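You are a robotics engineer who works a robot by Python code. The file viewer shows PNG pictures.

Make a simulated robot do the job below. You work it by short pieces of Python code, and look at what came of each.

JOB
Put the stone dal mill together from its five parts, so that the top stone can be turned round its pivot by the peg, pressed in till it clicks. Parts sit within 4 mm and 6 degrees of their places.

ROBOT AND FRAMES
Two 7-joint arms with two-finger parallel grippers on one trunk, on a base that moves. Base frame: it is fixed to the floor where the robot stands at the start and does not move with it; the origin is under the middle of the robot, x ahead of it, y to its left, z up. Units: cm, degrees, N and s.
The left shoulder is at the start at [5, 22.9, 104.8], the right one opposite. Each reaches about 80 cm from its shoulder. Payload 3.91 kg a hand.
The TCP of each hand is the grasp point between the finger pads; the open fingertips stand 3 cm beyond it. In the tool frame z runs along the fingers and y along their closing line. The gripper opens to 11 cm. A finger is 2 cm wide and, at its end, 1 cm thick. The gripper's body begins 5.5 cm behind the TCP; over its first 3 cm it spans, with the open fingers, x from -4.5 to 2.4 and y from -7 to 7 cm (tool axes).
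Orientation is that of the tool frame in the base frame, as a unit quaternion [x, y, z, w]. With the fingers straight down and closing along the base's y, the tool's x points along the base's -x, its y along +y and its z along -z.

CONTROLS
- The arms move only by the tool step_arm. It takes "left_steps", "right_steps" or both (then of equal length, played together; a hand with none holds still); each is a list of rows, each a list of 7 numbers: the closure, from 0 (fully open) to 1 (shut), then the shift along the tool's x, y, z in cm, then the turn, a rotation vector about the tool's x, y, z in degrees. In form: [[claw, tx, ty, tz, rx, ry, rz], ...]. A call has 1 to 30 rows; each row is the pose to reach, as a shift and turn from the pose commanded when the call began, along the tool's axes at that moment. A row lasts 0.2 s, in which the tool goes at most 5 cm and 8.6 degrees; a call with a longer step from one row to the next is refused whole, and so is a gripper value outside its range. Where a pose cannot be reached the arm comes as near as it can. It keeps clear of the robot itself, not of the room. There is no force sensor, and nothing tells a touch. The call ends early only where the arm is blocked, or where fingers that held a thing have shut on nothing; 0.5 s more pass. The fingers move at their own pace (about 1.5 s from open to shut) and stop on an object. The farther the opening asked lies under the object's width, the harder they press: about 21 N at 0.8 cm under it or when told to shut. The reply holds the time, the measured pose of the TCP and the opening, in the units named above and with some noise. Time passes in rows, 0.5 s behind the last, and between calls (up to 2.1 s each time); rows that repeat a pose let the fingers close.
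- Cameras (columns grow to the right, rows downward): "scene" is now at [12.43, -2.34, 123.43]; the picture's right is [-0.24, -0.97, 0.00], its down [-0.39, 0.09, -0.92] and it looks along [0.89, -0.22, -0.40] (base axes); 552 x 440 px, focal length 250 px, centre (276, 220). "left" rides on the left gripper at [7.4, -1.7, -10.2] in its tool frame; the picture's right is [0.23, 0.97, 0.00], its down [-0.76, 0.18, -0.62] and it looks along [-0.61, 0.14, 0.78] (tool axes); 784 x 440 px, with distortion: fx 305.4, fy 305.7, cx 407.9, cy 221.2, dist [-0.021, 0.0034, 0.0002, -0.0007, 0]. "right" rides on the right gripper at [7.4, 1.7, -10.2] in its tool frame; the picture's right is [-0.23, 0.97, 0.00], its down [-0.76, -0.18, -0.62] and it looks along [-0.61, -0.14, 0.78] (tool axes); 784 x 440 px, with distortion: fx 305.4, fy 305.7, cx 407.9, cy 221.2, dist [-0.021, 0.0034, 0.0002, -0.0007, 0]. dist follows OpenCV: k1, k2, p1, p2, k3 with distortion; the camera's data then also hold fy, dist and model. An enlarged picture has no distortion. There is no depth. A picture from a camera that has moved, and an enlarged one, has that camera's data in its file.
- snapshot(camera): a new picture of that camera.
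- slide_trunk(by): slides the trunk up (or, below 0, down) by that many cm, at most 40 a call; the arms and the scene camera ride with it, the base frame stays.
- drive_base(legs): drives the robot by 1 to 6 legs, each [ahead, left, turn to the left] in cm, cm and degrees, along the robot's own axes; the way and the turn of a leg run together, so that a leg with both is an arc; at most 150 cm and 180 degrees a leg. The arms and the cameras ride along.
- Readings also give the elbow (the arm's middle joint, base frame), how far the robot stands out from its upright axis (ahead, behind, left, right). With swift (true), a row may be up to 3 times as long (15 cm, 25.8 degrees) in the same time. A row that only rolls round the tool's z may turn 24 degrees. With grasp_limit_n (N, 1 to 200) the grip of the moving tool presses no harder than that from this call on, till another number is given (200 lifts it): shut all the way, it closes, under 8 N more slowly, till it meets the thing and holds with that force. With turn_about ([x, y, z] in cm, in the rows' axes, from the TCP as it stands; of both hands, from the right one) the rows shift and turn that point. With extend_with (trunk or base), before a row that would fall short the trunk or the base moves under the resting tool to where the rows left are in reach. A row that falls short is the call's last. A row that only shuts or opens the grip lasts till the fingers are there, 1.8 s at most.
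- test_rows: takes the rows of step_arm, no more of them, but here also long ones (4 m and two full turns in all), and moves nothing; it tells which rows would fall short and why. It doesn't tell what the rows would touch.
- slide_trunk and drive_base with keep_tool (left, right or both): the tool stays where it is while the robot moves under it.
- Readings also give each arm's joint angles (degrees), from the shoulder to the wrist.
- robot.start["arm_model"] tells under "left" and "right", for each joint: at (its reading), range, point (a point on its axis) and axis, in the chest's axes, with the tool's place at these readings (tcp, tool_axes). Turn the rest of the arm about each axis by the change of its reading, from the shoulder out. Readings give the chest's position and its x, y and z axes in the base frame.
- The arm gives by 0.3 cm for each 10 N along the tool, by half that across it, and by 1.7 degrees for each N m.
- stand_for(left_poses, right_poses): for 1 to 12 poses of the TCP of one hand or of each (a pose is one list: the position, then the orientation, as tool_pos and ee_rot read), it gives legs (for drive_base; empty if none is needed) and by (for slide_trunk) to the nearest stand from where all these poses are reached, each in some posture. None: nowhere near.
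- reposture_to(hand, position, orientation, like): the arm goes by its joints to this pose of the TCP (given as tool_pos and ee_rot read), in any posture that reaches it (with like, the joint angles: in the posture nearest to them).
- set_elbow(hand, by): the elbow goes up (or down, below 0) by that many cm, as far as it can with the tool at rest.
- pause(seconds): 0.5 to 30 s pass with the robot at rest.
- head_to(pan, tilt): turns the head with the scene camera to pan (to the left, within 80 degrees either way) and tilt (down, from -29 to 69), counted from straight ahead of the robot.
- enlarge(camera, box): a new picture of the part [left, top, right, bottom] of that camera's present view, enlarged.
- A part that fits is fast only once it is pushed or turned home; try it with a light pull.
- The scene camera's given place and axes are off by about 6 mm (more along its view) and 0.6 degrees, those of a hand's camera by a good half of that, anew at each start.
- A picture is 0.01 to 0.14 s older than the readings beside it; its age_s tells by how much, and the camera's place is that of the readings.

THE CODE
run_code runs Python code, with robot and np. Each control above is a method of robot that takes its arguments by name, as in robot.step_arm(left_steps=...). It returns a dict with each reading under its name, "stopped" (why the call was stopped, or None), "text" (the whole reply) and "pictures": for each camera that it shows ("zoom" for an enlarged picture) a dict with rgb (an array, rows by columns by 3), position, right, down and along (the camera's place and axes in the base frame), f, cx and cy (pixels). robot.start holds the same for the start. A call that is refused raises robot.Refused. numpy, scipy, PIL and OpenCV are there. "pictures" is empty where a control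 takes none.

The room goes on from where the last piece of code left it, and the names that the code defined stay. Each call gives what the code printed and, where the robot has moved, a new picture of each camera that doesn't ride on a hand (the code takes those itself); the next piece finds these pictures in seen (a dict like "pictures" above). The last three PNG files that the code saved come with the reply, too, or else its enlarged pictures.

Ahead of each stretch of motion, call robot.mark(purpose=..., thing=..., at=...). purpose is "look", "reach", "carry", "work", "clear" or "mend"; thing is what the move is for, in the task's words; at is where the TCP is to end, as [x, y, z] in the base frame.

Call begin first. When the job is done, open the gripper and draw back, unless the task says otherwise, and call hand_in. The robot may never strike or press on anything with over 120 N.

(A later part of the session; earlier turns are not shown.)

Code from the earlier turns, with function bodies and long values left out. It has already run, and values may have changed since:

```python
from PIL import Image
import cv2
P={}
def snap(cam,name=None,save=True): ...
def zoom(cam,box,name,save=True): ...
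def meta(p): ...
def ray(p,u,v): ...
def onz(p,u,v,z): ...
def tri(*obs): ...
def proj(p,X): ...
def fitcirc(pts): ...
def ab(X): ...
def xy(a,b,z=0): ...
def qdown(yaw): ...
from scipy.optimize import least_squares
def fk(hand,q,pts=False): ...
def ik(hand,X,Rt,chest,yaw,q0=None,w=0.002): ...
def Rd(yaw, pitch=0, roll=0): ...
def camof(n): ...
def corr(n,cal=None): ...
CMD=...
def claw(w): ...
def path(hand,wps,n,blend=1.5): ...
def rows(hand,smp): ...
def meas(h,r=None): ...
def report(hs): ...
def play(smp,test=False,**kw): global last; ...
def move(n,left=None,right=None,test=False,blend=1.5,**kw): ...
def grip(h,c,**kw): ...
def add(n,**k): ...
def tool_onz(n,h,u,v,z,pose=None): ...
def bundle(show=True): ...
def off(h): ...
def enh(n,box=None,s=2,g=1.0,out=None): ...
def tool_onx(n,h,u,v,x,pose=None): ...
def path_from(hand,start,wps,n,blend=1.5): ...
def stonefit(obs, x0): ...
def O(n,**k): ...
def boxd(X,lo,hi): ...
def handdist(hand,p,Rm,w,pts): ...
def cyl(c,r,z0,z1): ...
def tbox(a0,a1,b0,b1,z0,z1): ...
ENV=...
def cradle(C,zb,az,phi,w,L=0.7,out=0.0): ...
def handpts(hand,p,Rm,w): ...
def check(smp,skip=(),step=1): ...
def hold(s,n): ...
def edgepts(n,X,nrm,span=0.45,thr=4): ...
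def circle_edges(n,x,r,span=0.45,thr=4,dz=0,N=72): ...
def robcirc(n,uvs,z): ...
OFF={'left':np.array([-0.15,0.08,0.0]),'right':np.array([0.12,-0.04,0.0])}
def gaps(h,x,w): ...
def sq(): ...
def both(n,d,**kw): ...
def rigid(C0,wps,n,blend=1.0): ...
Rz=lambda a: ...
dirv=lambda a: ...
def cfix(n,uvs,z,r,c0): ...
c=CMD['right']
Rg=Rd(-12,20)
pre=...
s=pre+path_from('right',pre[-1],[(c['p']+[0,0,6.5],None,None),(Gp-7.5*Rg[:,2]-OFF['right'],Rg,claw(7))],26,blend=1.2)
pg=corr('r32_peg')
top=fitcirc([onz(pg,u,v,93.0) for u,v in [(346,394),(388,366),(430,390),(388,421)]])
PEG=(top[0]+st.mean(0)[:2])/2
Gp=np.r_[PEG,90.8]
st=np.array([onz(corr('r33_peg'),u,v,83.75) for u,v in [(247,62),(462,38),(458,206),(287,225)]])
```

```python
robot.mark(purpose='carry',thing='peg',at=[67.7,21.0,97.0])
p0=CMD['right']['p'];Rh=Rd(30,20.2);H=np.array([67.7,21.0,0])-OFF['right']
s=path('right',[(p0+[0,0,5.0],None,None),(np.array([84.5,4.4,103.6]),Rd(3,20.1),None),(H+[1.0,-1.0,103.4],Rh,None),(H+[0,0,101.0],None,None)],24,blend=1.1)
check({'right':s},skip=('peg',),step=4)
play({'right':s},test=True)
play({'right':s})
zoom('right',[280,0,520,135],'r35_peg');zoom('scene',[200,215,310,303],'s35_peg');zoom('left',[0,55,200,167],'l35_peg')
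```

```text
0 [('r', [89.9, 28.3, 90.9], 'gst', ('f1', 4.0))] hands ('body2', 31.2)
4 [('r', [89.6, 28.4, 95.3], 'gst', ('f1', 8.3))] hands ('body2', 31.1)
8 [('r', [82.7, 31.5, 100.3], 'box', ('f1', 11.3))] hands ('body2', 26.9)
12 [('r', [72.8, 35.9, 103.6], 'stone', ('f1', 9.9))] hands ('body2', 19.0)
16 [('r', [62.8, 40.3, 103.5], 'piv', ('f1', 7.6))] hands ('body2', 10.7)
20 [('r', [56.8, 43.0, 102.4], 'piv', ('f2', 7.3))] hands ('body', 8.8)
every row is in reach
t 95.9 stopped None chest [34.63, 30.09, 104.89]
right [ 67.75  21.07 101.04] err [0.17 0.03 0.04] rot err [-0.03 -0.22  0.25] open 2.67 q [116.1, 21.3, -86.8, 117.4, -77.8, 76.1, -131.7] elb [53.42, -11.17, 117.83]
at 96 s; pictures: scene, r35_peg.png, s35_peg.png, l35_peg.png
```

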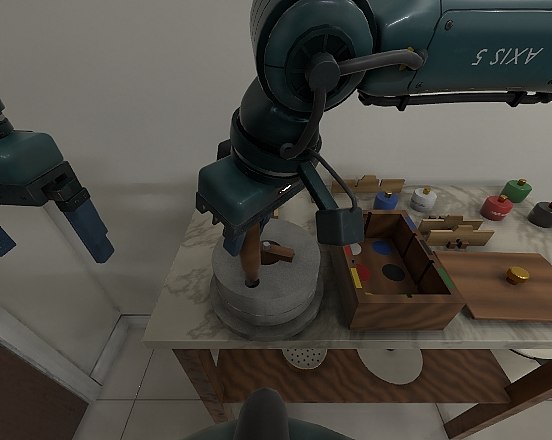

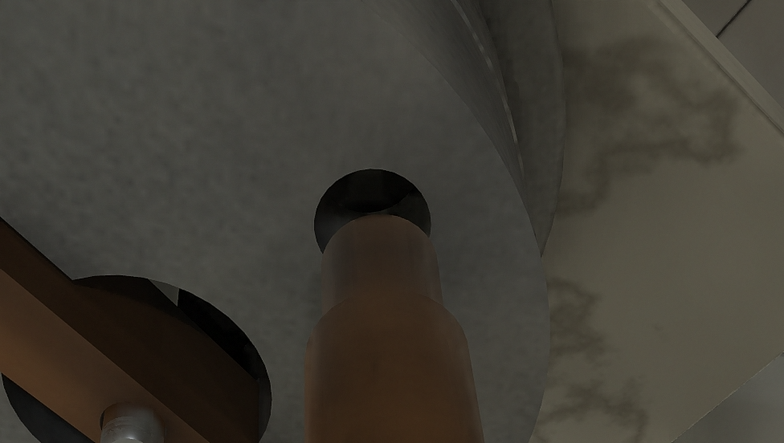

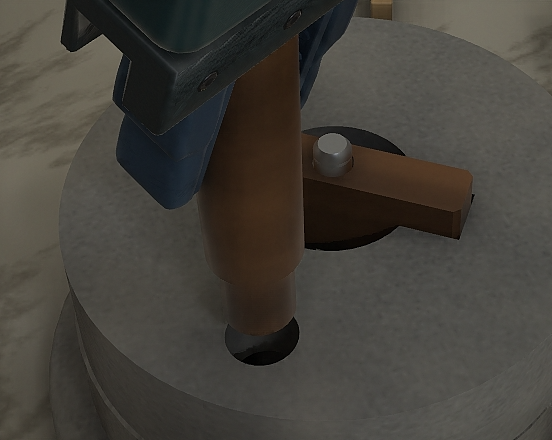

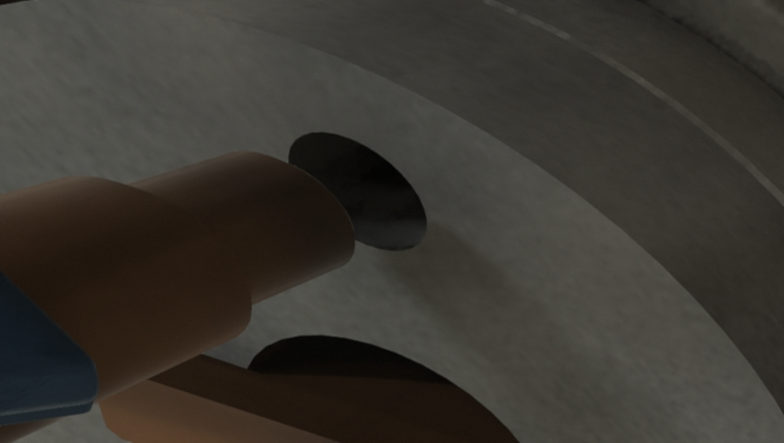

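```python
enh('r35_peg',[280,150,500,380],3,1.0);enh('s35_peg',[190,240,330,380],4,1.0);enh('l35_peg',[100,110,450,340],2.5,.8)
HO={'r35_peg':[(314,224),(330,186),(372,168.5),(415,184),(431.5,221),(323,251)],'s35_peg':[(224.5,340),(236,360),(259,365.5),(286,356),(299.5,334)],'l35_peg':[(289,158),(321,132),(380,155),(427,220),(396,250.5),(358,240)]}
TP={'r35_peg':[(322,262),(336,232),(378,214),(418,228),(436,255)],'s35_peg':[(228,315),(238,330),(260,336),(284,328),(295,312)],'l35_peg':[(248,151.5),(290,164),(330,193),(355,241),(345,263)]}
def tipfit(HO,TP):
    hc={n:fitcirc([onz(corr(n),u,v,90.93) for u,v in l]) for n,l in HO.items()};print(hc)
    def f(x): return np.concatenate([[np.linalg.norm(onz(corr(n),u,v,90.93+x[2])[:2]-hc[n][0]-x[:2])-x[3] for u,v in l] for n,l in TP.items()])
    s=least_squares(f,[0,0,1,1]);print('tip - hole',s.x,np.abs(s.fun).max());return s.x
dx=tipfit(HO,TP)
# lean of the peg from its silhouette
def axisplane(n,a,b):
    ns=[]
    for e in (a,b):
        v=np.cross(ray(corr(n),*e[0])[1],ray(corr(n),*e[1])[1]);ns.append(v/np.linalg.norm(v))
    return ns
N=axisplane('s35_peg',((197.5,195),(206,258)),((301,115),(304,250)))+axisplane('l35_peg',((0,196),(60,179)),((105,397),(240,333)))+axisplane('r35_peg',((304,360),(304,440)),((469,350),(483,440)))
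d=np.linalg.svd(np.array(N))[2][-1];print('axis',d*np.sign(d[2]))
```

```text
{'r35_peg': (array([67.681, 20.853]), np.float64(1.0471202901717394), np.float64(0.015072787484714523)), 's35_peg': (array([67.752, 21.321]), np.float64(1.0607088555452147), np.float64(0.02483721903720726)), 'l35_peg': (array([67.789, 21.092]), np.float64(1.043896375635149), np.float64(0.006736992836607891))}
tip - hole [-0.118 -0.019  1.345  0.959] 0.04730039296765032
axis [-0.003 -0.012  1.   ]
at 96 s; pictures: r35_peg_e.png, s35_peg_e.png, l35_peg_e.png
```

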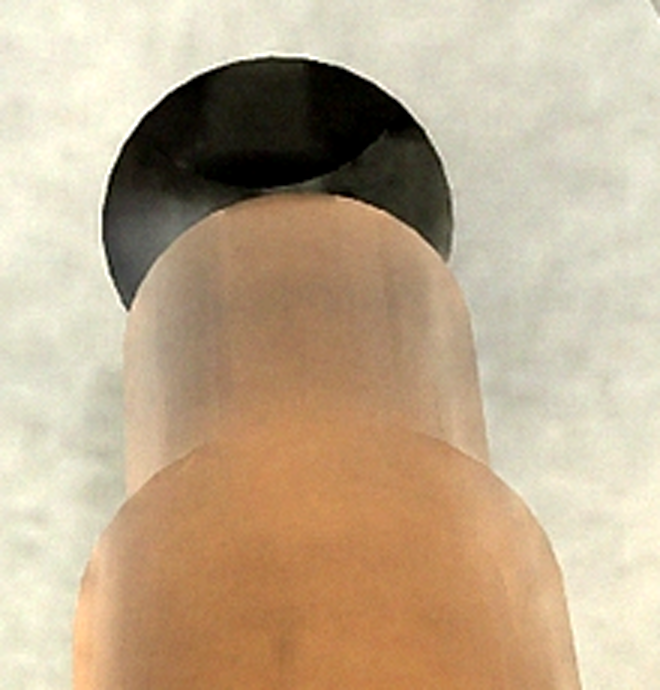

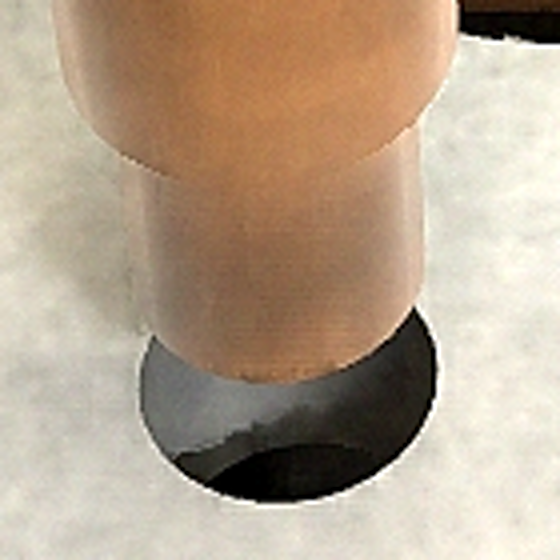

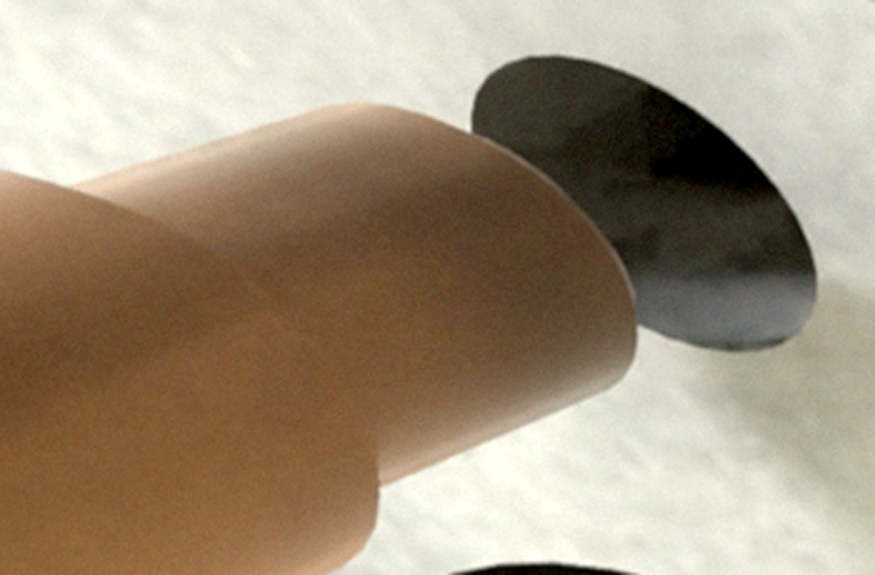

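```python
p0=CMD['right']['p'];d=np.array([0.12,0.02,0])
move(6,right=[(p0+d+[0,0,-0.4],None,None),(p0+d+[0,0,-1.85],None,None)],blend=0.1)
def pegpics(i):
    zoom('right',[280,0,520,135],'r%d_peg'%i);zoom('scene',[200,215,310,303],'s%d_peg'%i);zoom('left',[0,55,200,167],'l%d_peg'%i)
pegpics(36)
```

```text
t 97.3 stopped None chest [34.64, 30.09, 104.89]
right [67.76 21.01 99.29] err [ 0.06 -0.05  0.14] rot err [-0.03 -0.22  0.25] open 2.67 q [114.4, 21.3, -88.4, 118.8, -80.5, 74.7, -130.6] elb [53.58, -11.1, 117.39]
at 97 s; pictures: scene, r36_peg.png, s36_peg.png, l36_peg.png
```

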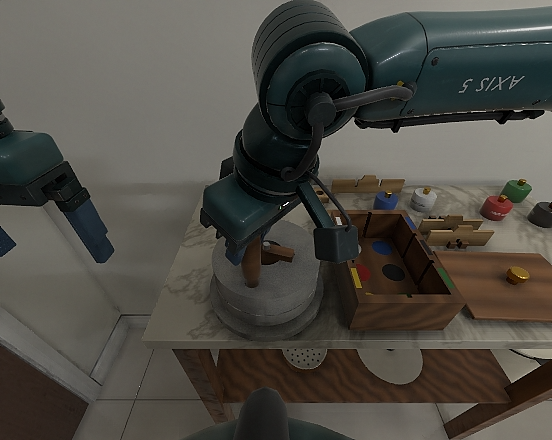

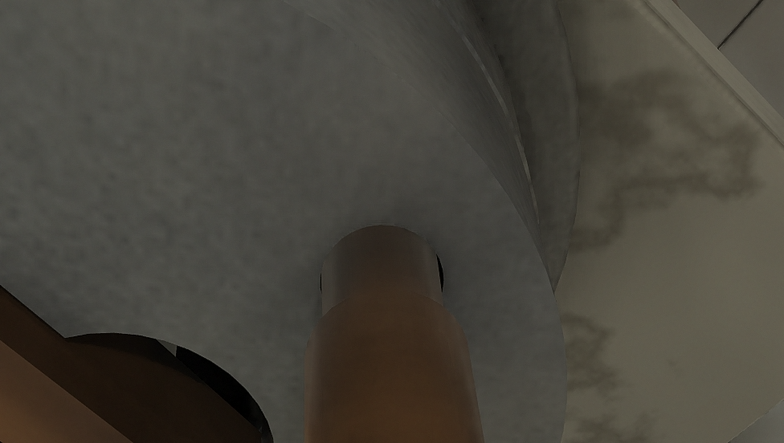

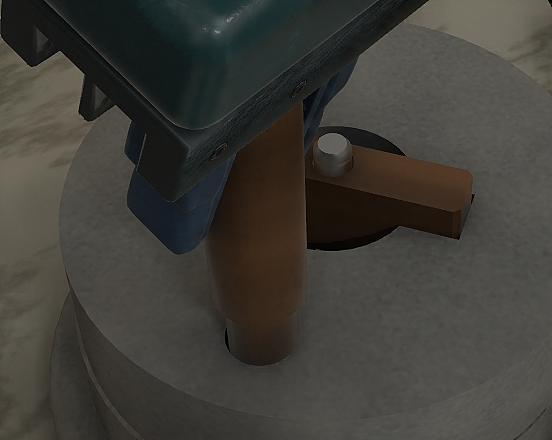

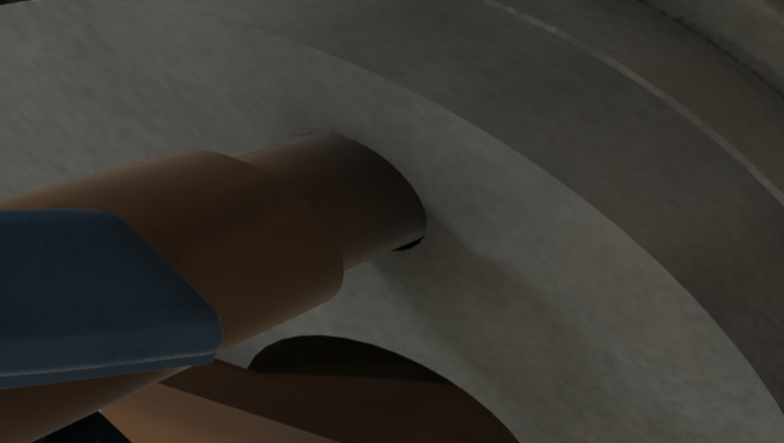

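```python
def shoulder(n,uvs):
    c=np.array([67.789,21.092])
    s=least_squares(lambda x:[np.linalg.norm(onz(corr(n),u,v,90.93+x[0])[:2]-c)-x[1] for u,v in uvs],[1,1.4]);return s.x
print(shoulder('l36_peg',[(200,150),(250,164),(300,197),(338,250),(343,282),(333,297)]))
robot.mark(purpose='work',thing='peg',at=[67.8,21.0,97.3])
move(8,right=[(CMD['right']['p']+[0.02,0.03,-2.6],None,None)])
pegpics(37)
```

```text
[2.09  1.258]
t 99.2 stopped None chest [34.67, 30.15, 104.9]
right [67.71 21.17 97.37] err [-0.01  0.08  0.82] rot err [ 0.15 -0.89  0.25] open 2.68 q [112.6, 21.3, -90.1, 120.4, -84.0, 72.9, -129.0] elb [53.91, -10.9, 116.31]
at 99 s; pictures: scene, r37_peg.png, s37_peg.png, l37_peg.png
```

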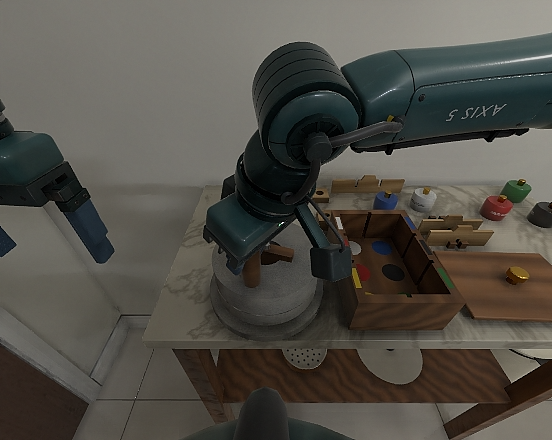

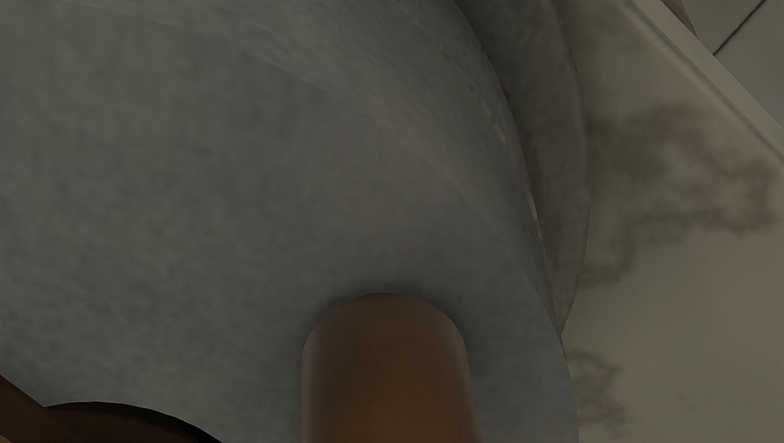

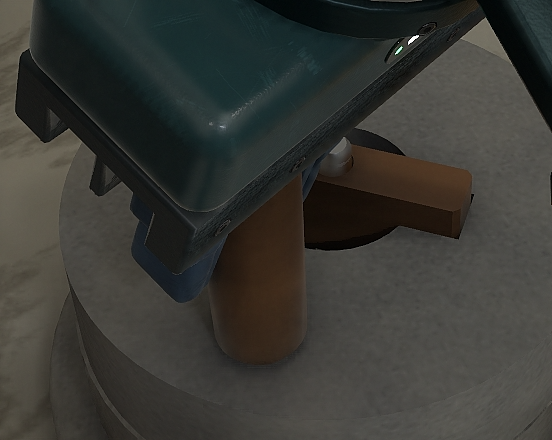

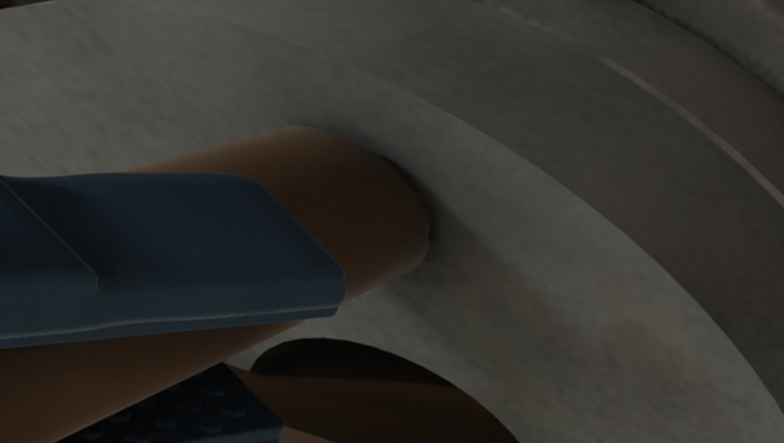

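```python
print(shoulder('l37_peg',[(300,126),(345,137),(390,165),(424,210),(429,240),(421,262)]))
move(4,right=[(CMD['right']['p']+[0,0,-0.55],None,None)])
pegpics(38)
```

```text
[0.1   1.252]
t 100.1 stopped None chest [34.66, 30.15, 104.9]
right [67.77 21.17 96.88] err [0.05 0.08 0.88] rot err [ 0.17 -0.88  0.14] open 2.68 q [112.1, 21.3, -90.6, 120.8, -84.9, 72.4, -128.6] elb [54.14, -11.39, 116.09]
at 100 s; pictures: scene, r38_peg.png, s38_peg.png, l38_peg.png
```

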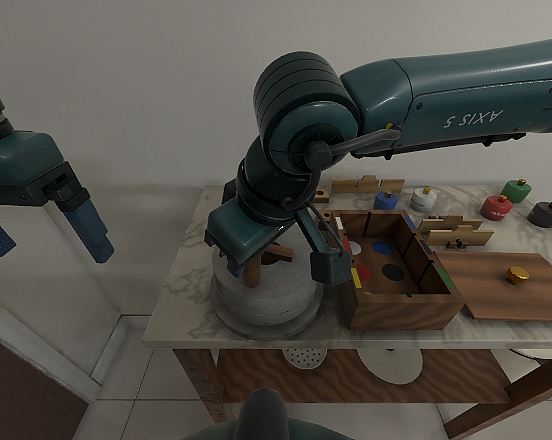

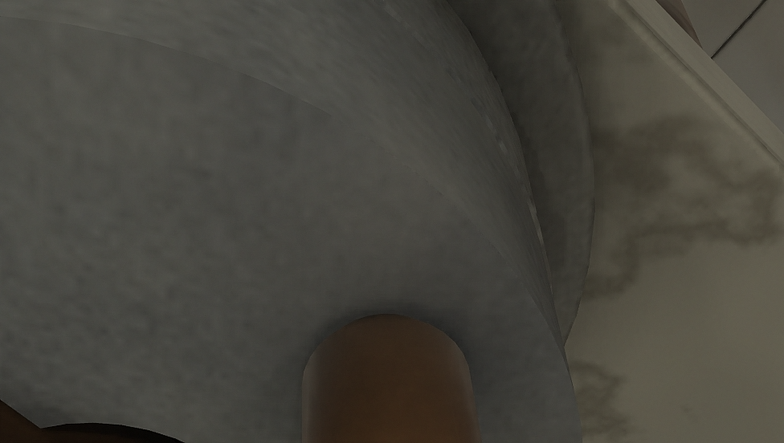

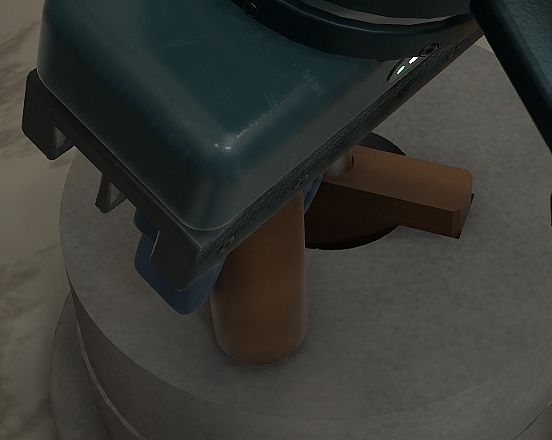

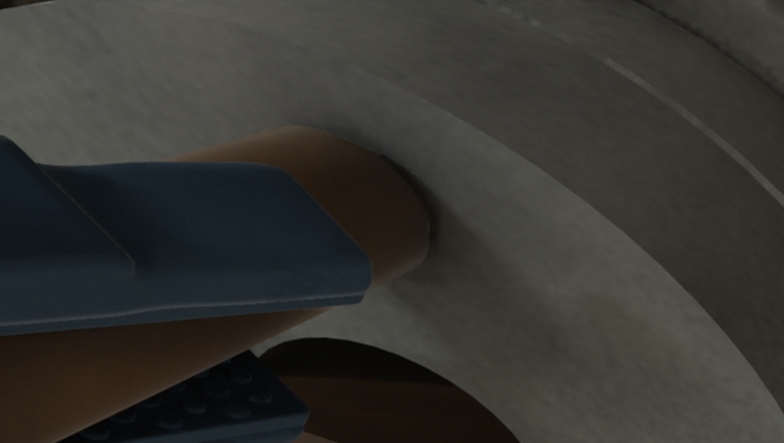

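```python
zoom('left',[50,70,150,126],'l38z',False)
move(5,right=[(CMD['right']['p']+[0,0,1.2],None,None)])
zoom('left',[50,70,150,126],'l39z',False)
pegpics(39)
```

```text
t 101.5 stopped None chest [34.82, 30.16, 104.79]
right [67.78 21.12 96.88] err [ 0.06  0.03 -0.32] rot err [ 0.05 -0.08  0.28] open 2.65 q [112.1, 21.2, -90.4, 120.4, -84.1, 72.9, -129.1] elb [54.14, -11.39, 116.09]
at 102 s; pictures: scene, r39_peg.png, s39_peg.png, l39_peg.png
```

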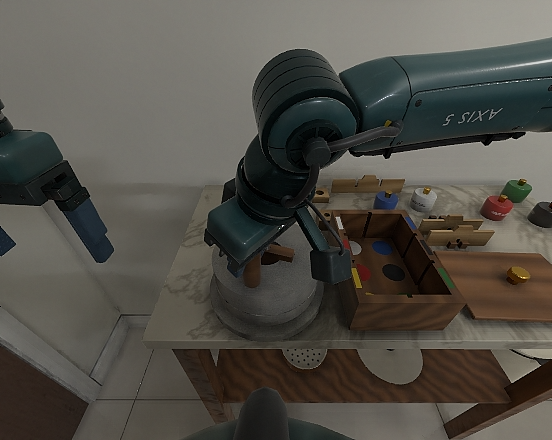

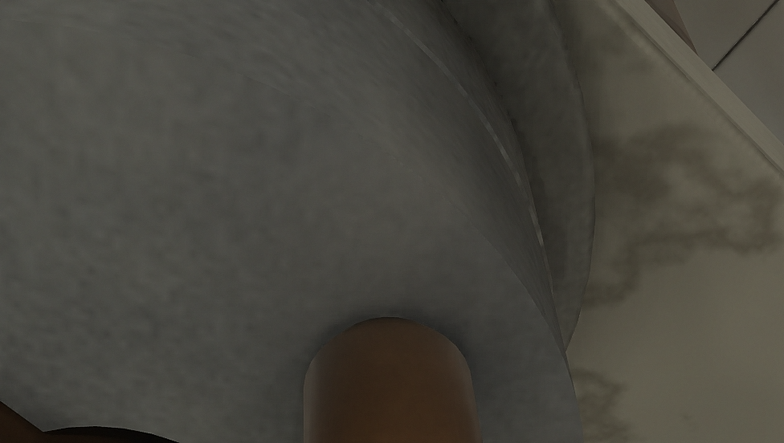

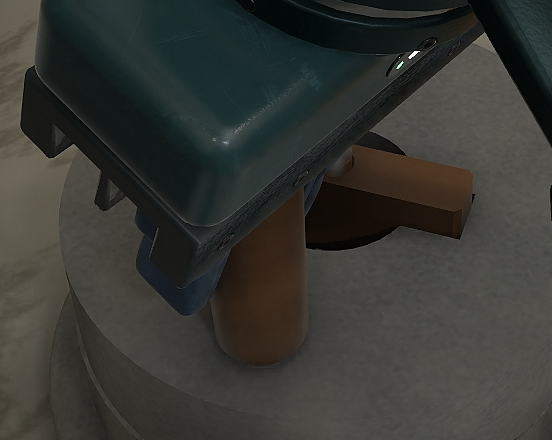

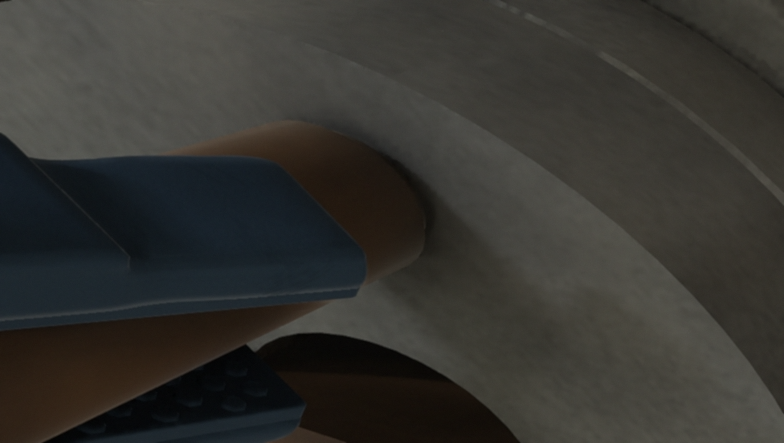

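```python
move(3,right=[(CMD['right']['p']+[0,0,0.33],None,None)])
zoom('left',[50,70,150,126],'l40z',False)
zoom('scene',[200,215,310,303],'s40_peg');zoom('left',[0,55,200,167],'l40_peg')
im=np.concatenate([P[n]['rgb'][:330,100:700] for n in ['l38z','l39z','l40z']],0).astype(float)
Image.fromarray(np.clip(im*2.3,0,255).astype(np.uint8)).save('cmp.png')
```

```text
t 102.6 stopped None chest [34.7, 30.22, 104.7]
right [67.81 21.08 97.19] err [ 0.09 -0.01 -0.34] rot err [-0.17 -0.14  0.24] open 2.65 q [113.5, 21.0, -90.8, 120.1, -83.0, 72.5, -129.3] elb [53.94, -10.85, 116.44]
at 103 s; pictures: scene, s40_peg.png, l40_peg.png, cmp.png
```

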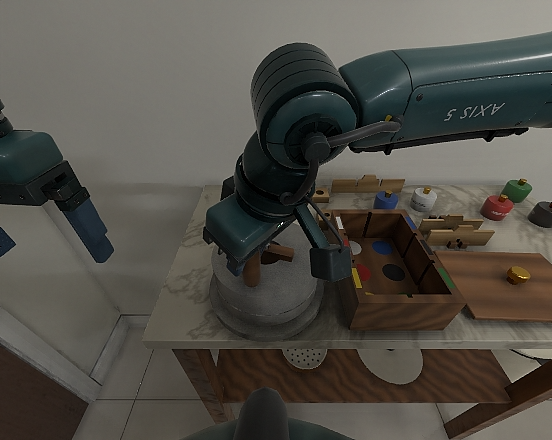

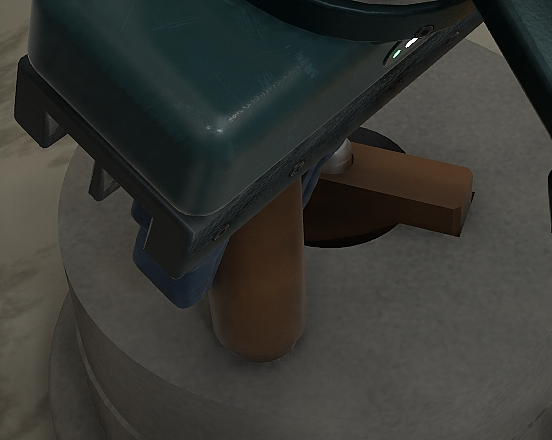

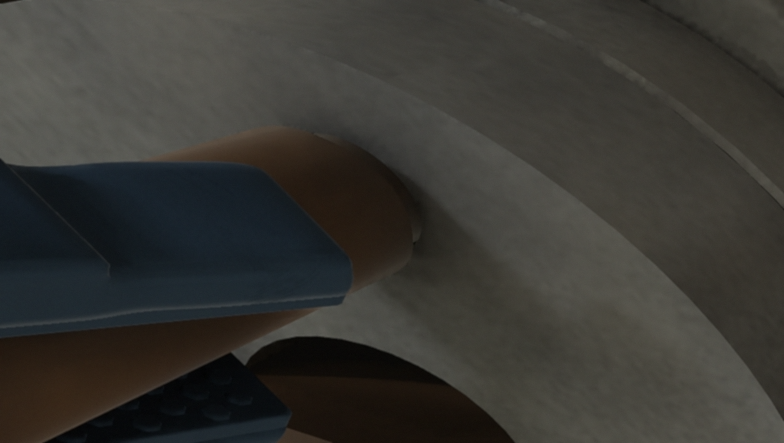

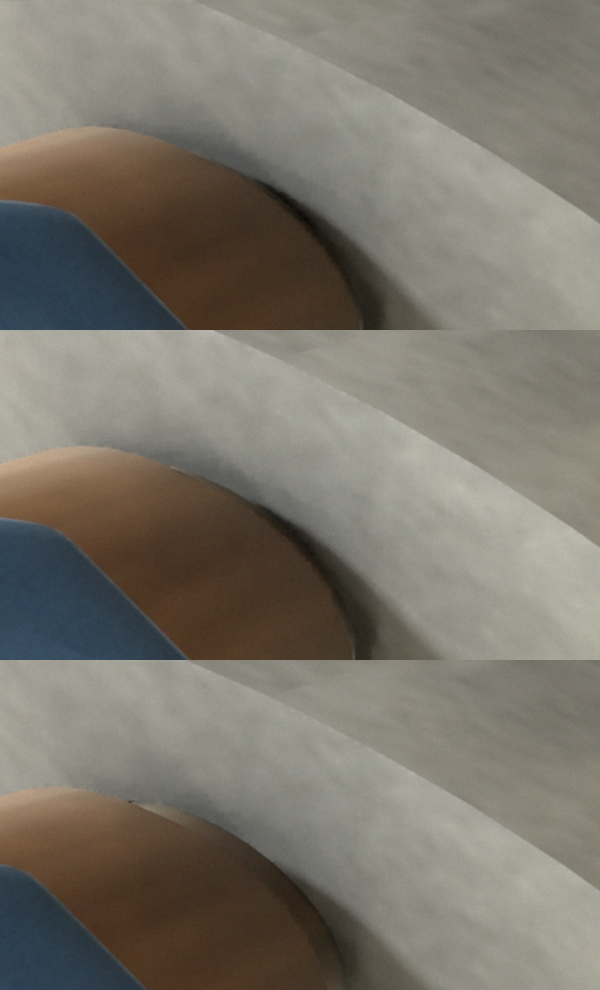

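```python
def shift(a,b,box,m=30):
    A=cv2.GaussianBlur(cv2.cvtColor(P[a]['rgb'],cv2.COLOR_RGB2GRAY).astype(np.float32),(0,0),1.5);B=cv2.GaussianBlur(cv2.cvtColor(P[b]['rgb'],cv2.COLOR_RGB2GRAY).astype(np.float32),(0,0),1.5)
    A-=cv2.GaussianBlur(A,(0,0),12);B-=cv2.GaussianBlur(B,(0,0),12)
    x0,y0,x1,y1=box;X0,Y0=max(x0-m,0),max(y0-m,0)
    r=cv2.matchTemplate(B[Y0:y1+m,X0:x1+m],A[y0:y1,x0:x1],cv2.TM_CCOEFF_NORMED);_,v,_,l=cv2.minMaxLoc(r)
    return (l[0]+X0-x0,l[1]+Y0-y0,round(v,2))
for b in ['l39_peg','l40_peg']:
    print(b,{k:shift('l38_peg',b,bx) for k,bx in dict(base=(700,20,765,80),stonetop=(460,200,560,330),stonetop2=(130,30,300,100),peg=(250,115,310,150),peg2=(385,245,440,290),finger=(320,240,385,320)).items()})
print('px per cm up',proj(corr('l40_peg'),[67.79,21.09,91.93])-proj(corr('l40_peg'),[67.79,21.09,90.93]))
print({k:shift('s38_peg','s40_peg',bx) for k,bx in dict(table=(2,200,45,300),stone=(330,280,470,370),bar=(420,160,490,250),peg=(205,320,315,375)).items()}, proj(corr('s40_peg'),[67.79,21.3,91.93])-proj(corr('s40_peg'),[67.79,21.3,90.93]))
zoom('right',[330,55,470,134],'r40z',False);enh('r40z',s=1);snap('right','right40');enh('l40z',s=1,g=.8)
```

```text
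l39_peg {'base': (-5, -6, 0.95), 'stonetop': (-4, -5, 0.95), 'stonetop2': (-5, -7, 0.78), 'peg': (-5, -5, 0.97), 'peg2': (-4, -5, 0.95), 'finger': (-5, -6, 0.98)}
l40_peg {'base': (-4, -5, 0.95), 'stonetop': (-7, -1, 0.94), 'stonetop2': (-11, -3, 0.77), 'peg': (-17, -1, 0.93), 'peg2': (-12, -1, 0.81), 'finger': (-18, 1, 0.95)}
px per cm up [[-47.829  18.341]]
{'table': (-1, 0, 0.98), 'stone': (0, -2, 0.94), 'bar': (0, -2, 0.99), 'peg': (-1, -4, 0.87)} [[ -2.105 -22.361]]
at 103 s; pictures: r40z_e.png, right40.png, l40z_e.png
```

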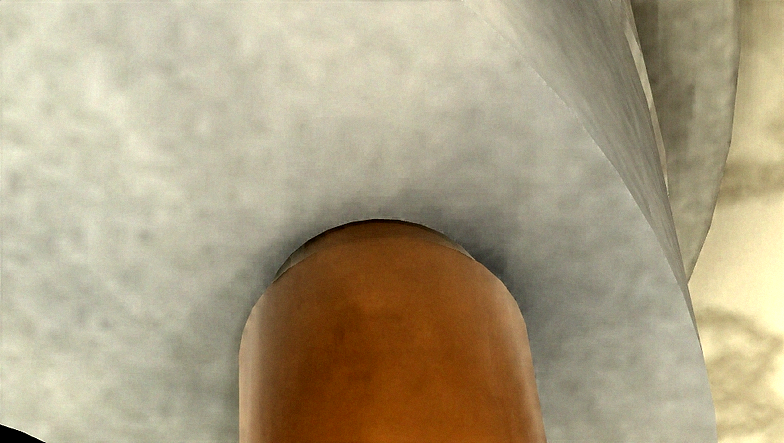

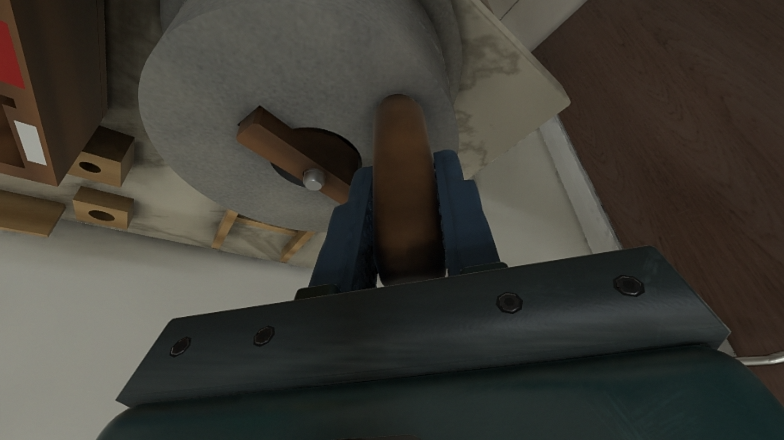

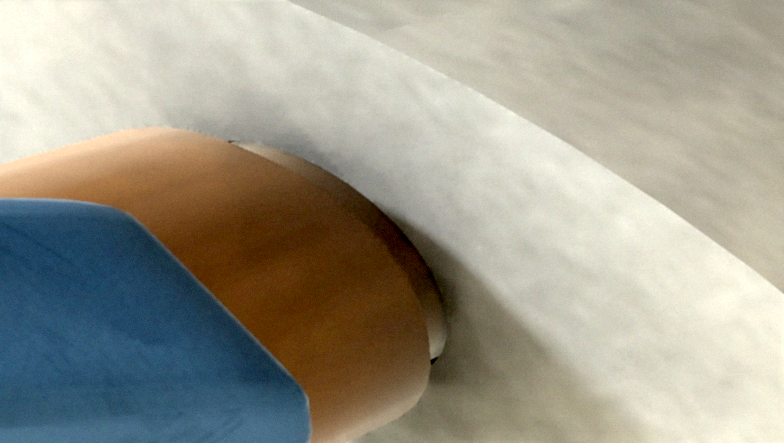

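```python
move(3,right=[(CMD['right']['p']+[0,0,0.4],None,None)])
zoom('left',[50,70,150,126],'l41z',False);zoom('scene',[200,215,310,303],'s41_peg',False);zoom('left',[0,55,200,167],'l41_peg')
zoom('right',[330,55,470,134],'r41z',False);enh('r41z',s=1);enh('l41z',s=1,g=.8)
BX=dict(base=(700,20,765,80),stonetop=(460,200,560,330),stonetop2=(130,30,300,100),peg=(250,115,310,150),peg2=(385,245,440,290),finger=(320,240,385,320))
print({k:shift('l38_peg','l41_peg',bx,50) for k,bx in BX.items()})
```

```text
t 103.3 stopped None chest [34.71, 30.23, 104.7]
right [67.83 21.06 97.68] err [ 0.11 -0.03 -0.25] rot err [ 0.02 -0.32  0.14] open 2.65 q [113.7, 21.2, -90.4, 119.8, -82.5, 72.7, -129.6] elb [54.18, -11.02, 116.53]
{'base': (-4, -5, 0.95), 'stonetop': (-9, 5, 0.88), 'stonetop2': (-15, 2, 0.77), 'peg': (-27, 3, 0.84), 'peg2': (-32, 21, 0.6), 'finger': (-34, 13, 0.92)}
at 103 s; pictures: scene, l41_peg.png, r41z_e.png, l41z_e.png
```

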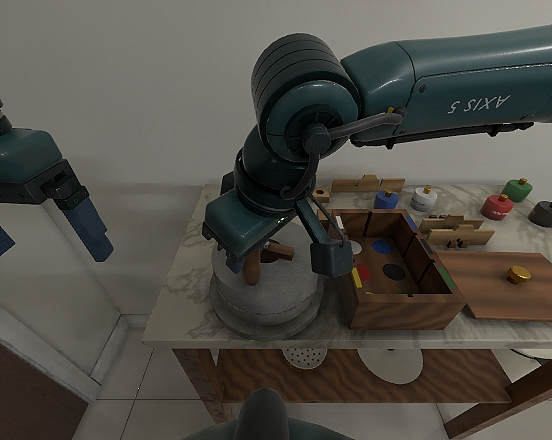

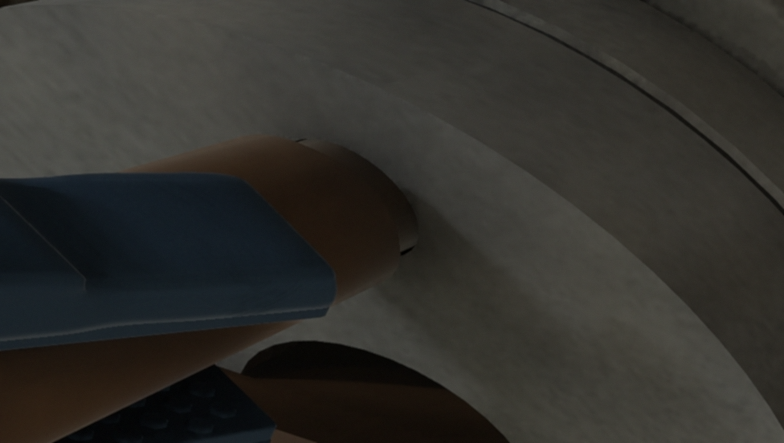

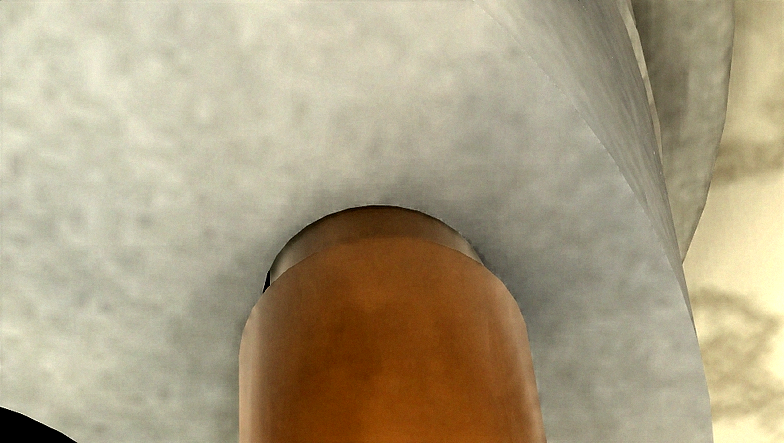

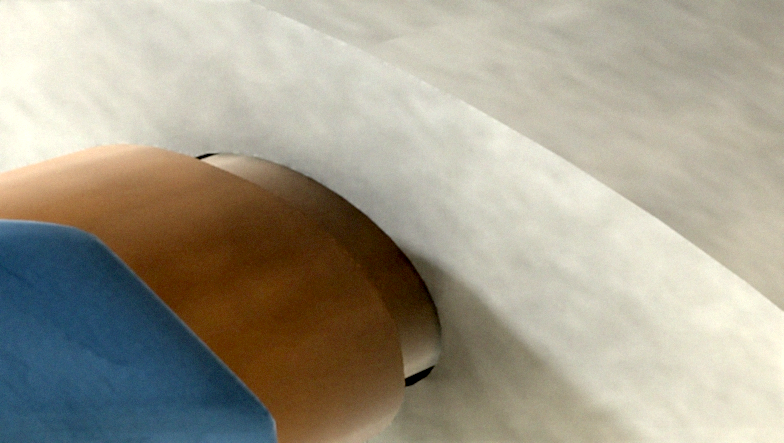

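```python
zoom('left',[0,55,200,167],'l41b',False)
print({k:shift('l41_peg','l41b',bx,50) for k,bx in BX.items()})
move(4,right=[(CMD['right']['p']+[0,0,0.45],None,None)])
zoom('left',[50,70,150,126],'l42z',False);zoom('scene',[200,215,310,303],'s42_peg',False);zoom('left',[0,55,200,167],'l42_peg')
zoom('right',[330,55,470,134],'r42z',False);enh('r42z',s=1);enh('l42z',s=1,g=.8)
print({k:shift('l38_peg','l42_peg',bx,70) for k,bx in BX.items()})
```

```text
{'base': (0, 0, 1.0), 'stonetop': (0, 0, 0.98), 'stonetop2': (0, 0, 0.96), 'peg': (0, 0, 0.99), 'peg2': (0, 0, 1.0), 'finger': (0, 0, 1.0)}
t 104.4 stopped None chest [34.66, 30.25, 104.71]
right [67.83 21.12 98.3 ] err [ 0.11  0.03 -0.08] rot err [ 0.26 -0.37  0.17] open 2.65 q [114.2, 21.4, -89.5, 119.3, -81.3, 73.3, -130.2] elb [54.17, -11.14, 117.14]
{'base': (-1, -1, 0.94), 'stonetop': (-70, -55, 0.6), 'stonetop2': (-1, -2, 0.63), 'peg': (-70, 18, 0.67), 'peg2': (-7, -21, 0.59), 'finger': (-25, 6, 0.64)}
at 104 s; pictures: scene, l42_peg.png, r42z_e.png, l42z_e.png
```

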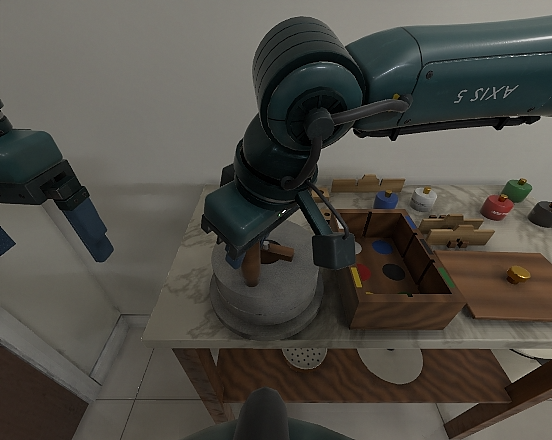

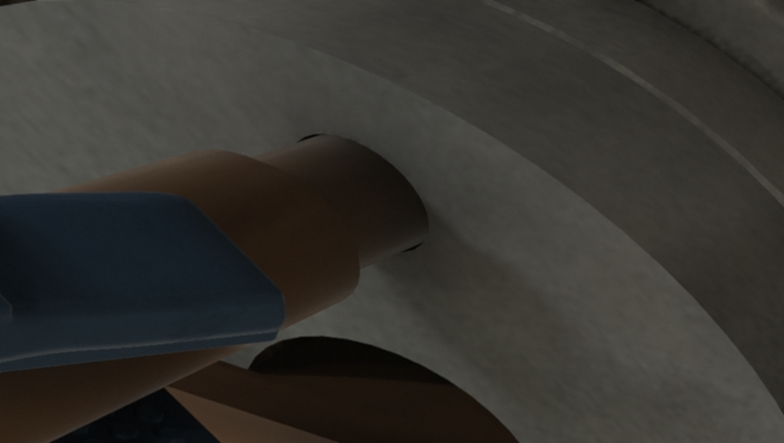

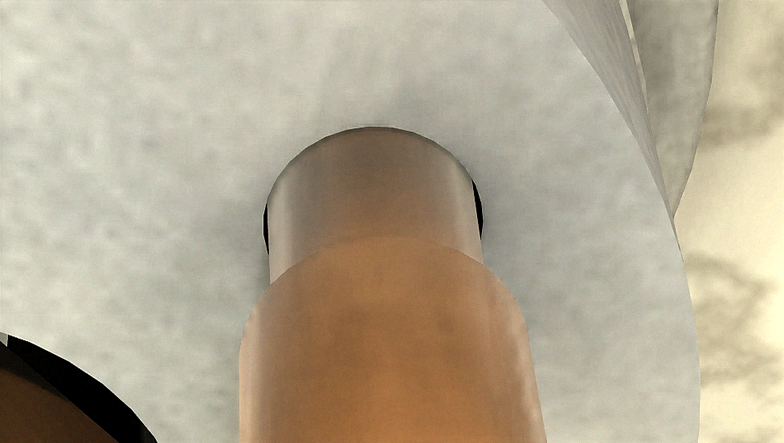

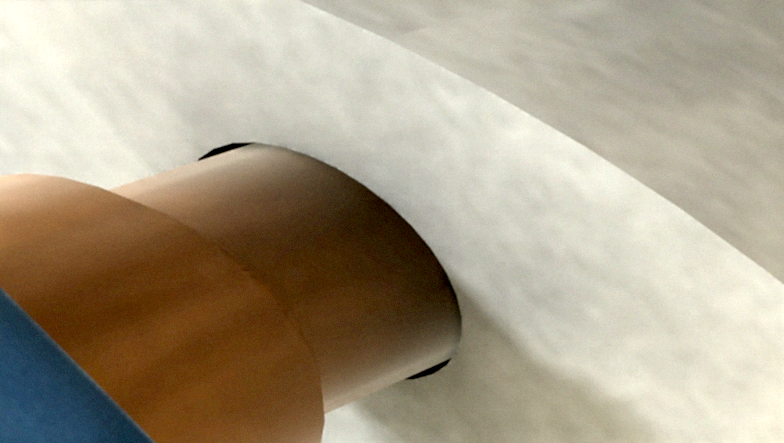

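```python
def depth(n,mouth,floor,zt):
    c,r,_=fitcirc([onz(corr(n),u,v,zt) for u,v in mouth])
    s=least_squares(lambda x:[np.linalg.norm(onz(corr(n),u,v,zt-x[0])[:2]-c)-r for u,v in floor],[2.5]);return s.x,s.fun,r
print(depth('r35_peg',HO['r35_peg'],[(343,205),(367,213),(393,206),(408,193)],90.93))
print(depth('s35_peg',HO['s35_peg'],[(190+205/4,240+485/4),(190+260/4,240+450/4),(190+310/4,240+443/4),(190+375/4,240+458/4)],90.93))
print(depth('l20_piv',[(590,303),(677,216),(739,288),(655,379)],[(615,253),(637,280),(640,315),(622,350)],92.1))
enh('l20_piv',[570,200,760,400],3,.6)
print('stone since before the pull',{k:shift('l36_peg','l42_peg',bx,20) for k,bx in dict(base=(700,20,760,80),eye=(300,325,520,420),rim=(560,150,700,300)).items()},shift('s36_peg','s42_peg',(420,160,490,250)),shift('s36_peg','s42_peg',(2,200,45,300)))
```

```text
(array([2.196]), array([-0.034,  0.016,  0.013,  0.001]), np.float64(1.0471202901717394))
(array([2.246]), array([-0.015,  0.019,  0.007, -0.017]), np.float64(1.0607088555452147))
(array([2.309]), array([-0.103, -0.031,  0.041,  0.068]), np.float64(1.0446160435082474))
stone since before the pull {'base': (0, 1, 0.95), 'eye': (1, 1, 1.0), 'rim': (2, 2, 0.99)} (0, -4, 0.99) (0, -3, 0.99)
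at 104 s; pictures: l20_piv_e.png
```

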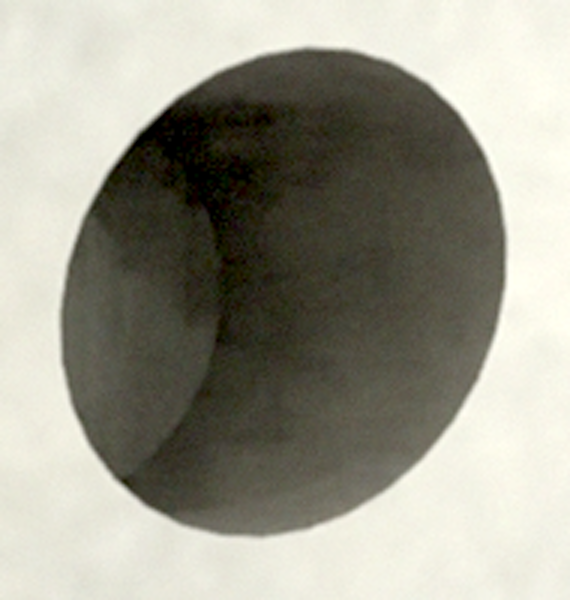

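```python
robot.mark(purpose='mend',thing='peg',at=[67.8,21.1,96.9])
p0=CMD['right']['p']
move(3,right=[(p0+[0,0,1.35],None,None)])
zoom('left',[50,70,150,126],'l43z',False);enh('l43z',s=1,g=.8)
move(4,right=[(p0+[0,0,0.3],None,None)])
zoom('left',[50,70,150,126],'l44z',False);enh('l44z',s=1,g=.8)
if off('right')[2]<0.3:
    robot.mark(purpose='work',thing='peg',at=[67.8,21.1,96.9])
    move(7,right=[(np.r_[p0[:2],95.9],None,None)])
    zoom('left',[50,70,150,126],'l45z',False);enh('l45z',s=1,g=.8);zoom('left',[0,55,200,167],'l45_peg',False)
    print({k:shift('l38_peg','l45_peg',bx,30) for k,bx in BX.items()})
```

```text
t 105.4 stopped None chest [34.66, 30.23, 104.71]
right [67.72 21.01 99.64] err [ 0.   -0.08 -0.09] rot err [-0.09 -0.35  0.12] open 2.65 q [115.4, 21.3, -88.1, 118.3, -79.3, 74.9, -131.1] elb [53.23, -11.05, 117.51]
t 106.5 stopped None chest [34.66, 30.24, 104.71]
right [67.79 21.02 98.79] err [ 0.07 -0.07  0.11] rot err [-0.   -0.33  0.25] open 2.65 q [114.4, 21.4, -88.9, 119.1, -80.8, 74.0, -130.4] elb [53.45, -11.23, 116.91]
t 108.0 stopped None chest [34.65, 30.21, 104.73]
right [67.79 21.12 96.89] err [0.07 0.03 0.99] rot err [ 0.1  -0.65  0.12] open 2.66 q [112.6, 21.1, -90.7, 120.5, -84.3, 72.5, -128.8] elb [54.03, -10.91, 116.11]
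{'base': (0, 0, 0.98), 'stonetop': (2, 1, 0.96), 'stonetop2': (2, 1, 0.93), 'peg': (2, 1, 0.97), 'peg2': (2, 1, 0.98), 'finger': (1, -1, 0.98)}
at 108 s; pictures: scene, l43z_e.png, l44z_e.png, l45z_e.png
```

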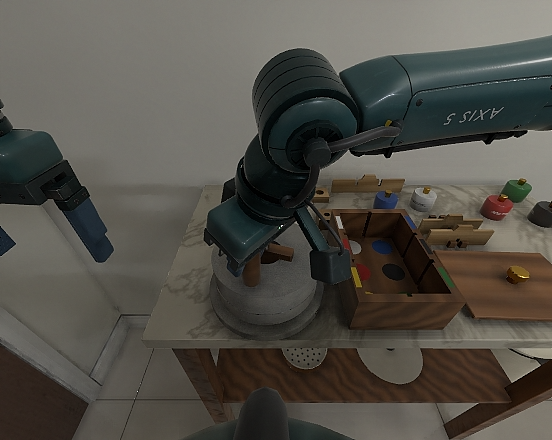

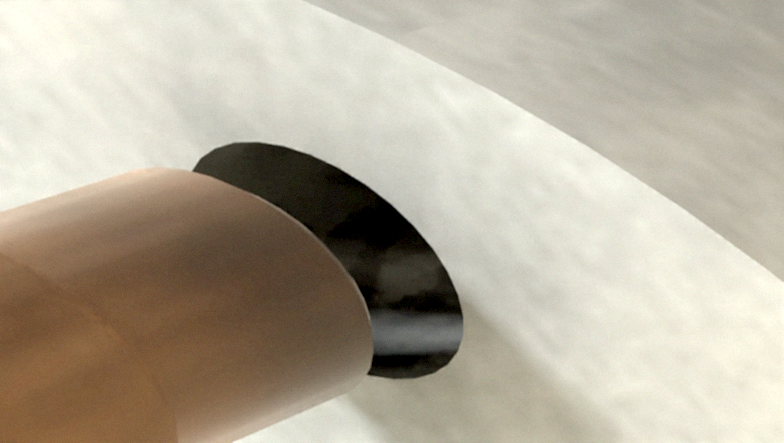

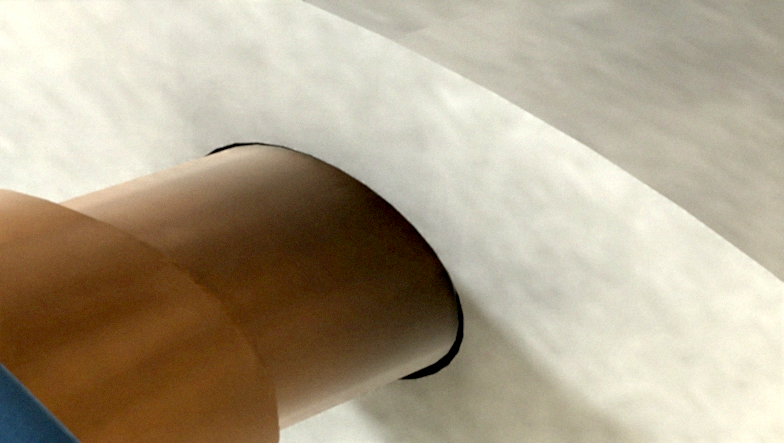

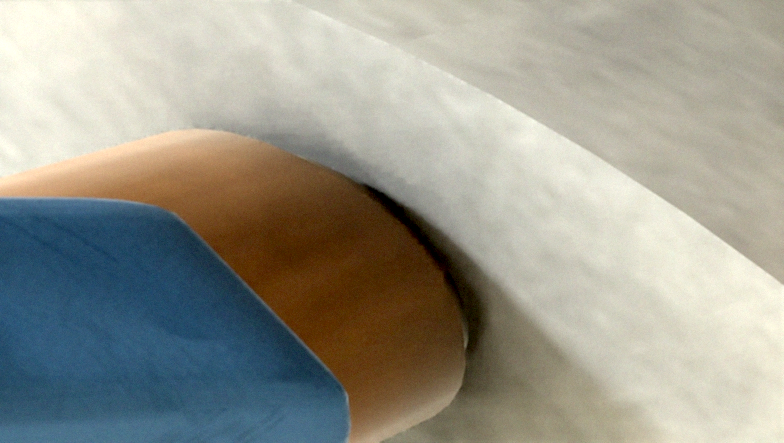

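```python
move(5,right=[(np.r_[CMD['right']['p'][:2],97.17],None,None)])
zoom('left',[50,70,150,126],'l46z',False);enh('l46z',s=1,g=.8);zoom('left',[0,55,200,167],'l46_peg',False)
zoom('right',[330,55,470,134],'r46z',False);enh('r46z',s=1)
zoom('scene',[205,245,297,318],'s46z',False);enh('s46z',[180,130,380,310],3,1)
print({k:shift('l45_peg','l46_peg',bx,30) for k,bx in BX.items()})
# spigot length from one picture, both arcs on one axis
c=np.array([67.789,21.092])+dx[:2]
for nm,uvs in dict(shoulder=[(85,176.5),(135,188),(190,218),(236,268),(251,305),(247,327)],tip=TP['l35_peg']).items():
    s=least_squares(lambda x:[np.linalg.norm(onz(corr('l35_peg'),u,v,90.93+x[0])[:2]-c)-x[1] for u,v in uvs],[2,1.2]);print(nm,s.x,np.abs(s.fun).max())
```

```text
t 109.1 stopped None chest [34.84, 30.13, 104.74]
right [67.81 21.09 96.88] err [ 0.09  0.   -0.29] rot err [-0.05 -0.08  0.12] open 2.65 q [112.6, 21.0, -90.5, 120.2, -83.5, 72.9, -129.1] elb [54.42, -11.13, 116.6]
{'base': (-5, -5, 0.96), 'stonetop': (-4, -4, 0.96), 'stonetop2': (-5, -5, 0.83), 'peg': (-4, -5, 0.96), 'peg2': (-5, -4, 0.94), 'finger': (-5, -6, 0.94)}
shoulder [0.564 3.372] 0.6508405204036998
tip [1.35  0.974] 0.018106666396615623
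at 109 s; pictures: scene, l46z_e.png, r46z_e.png, s46z_e.png
```

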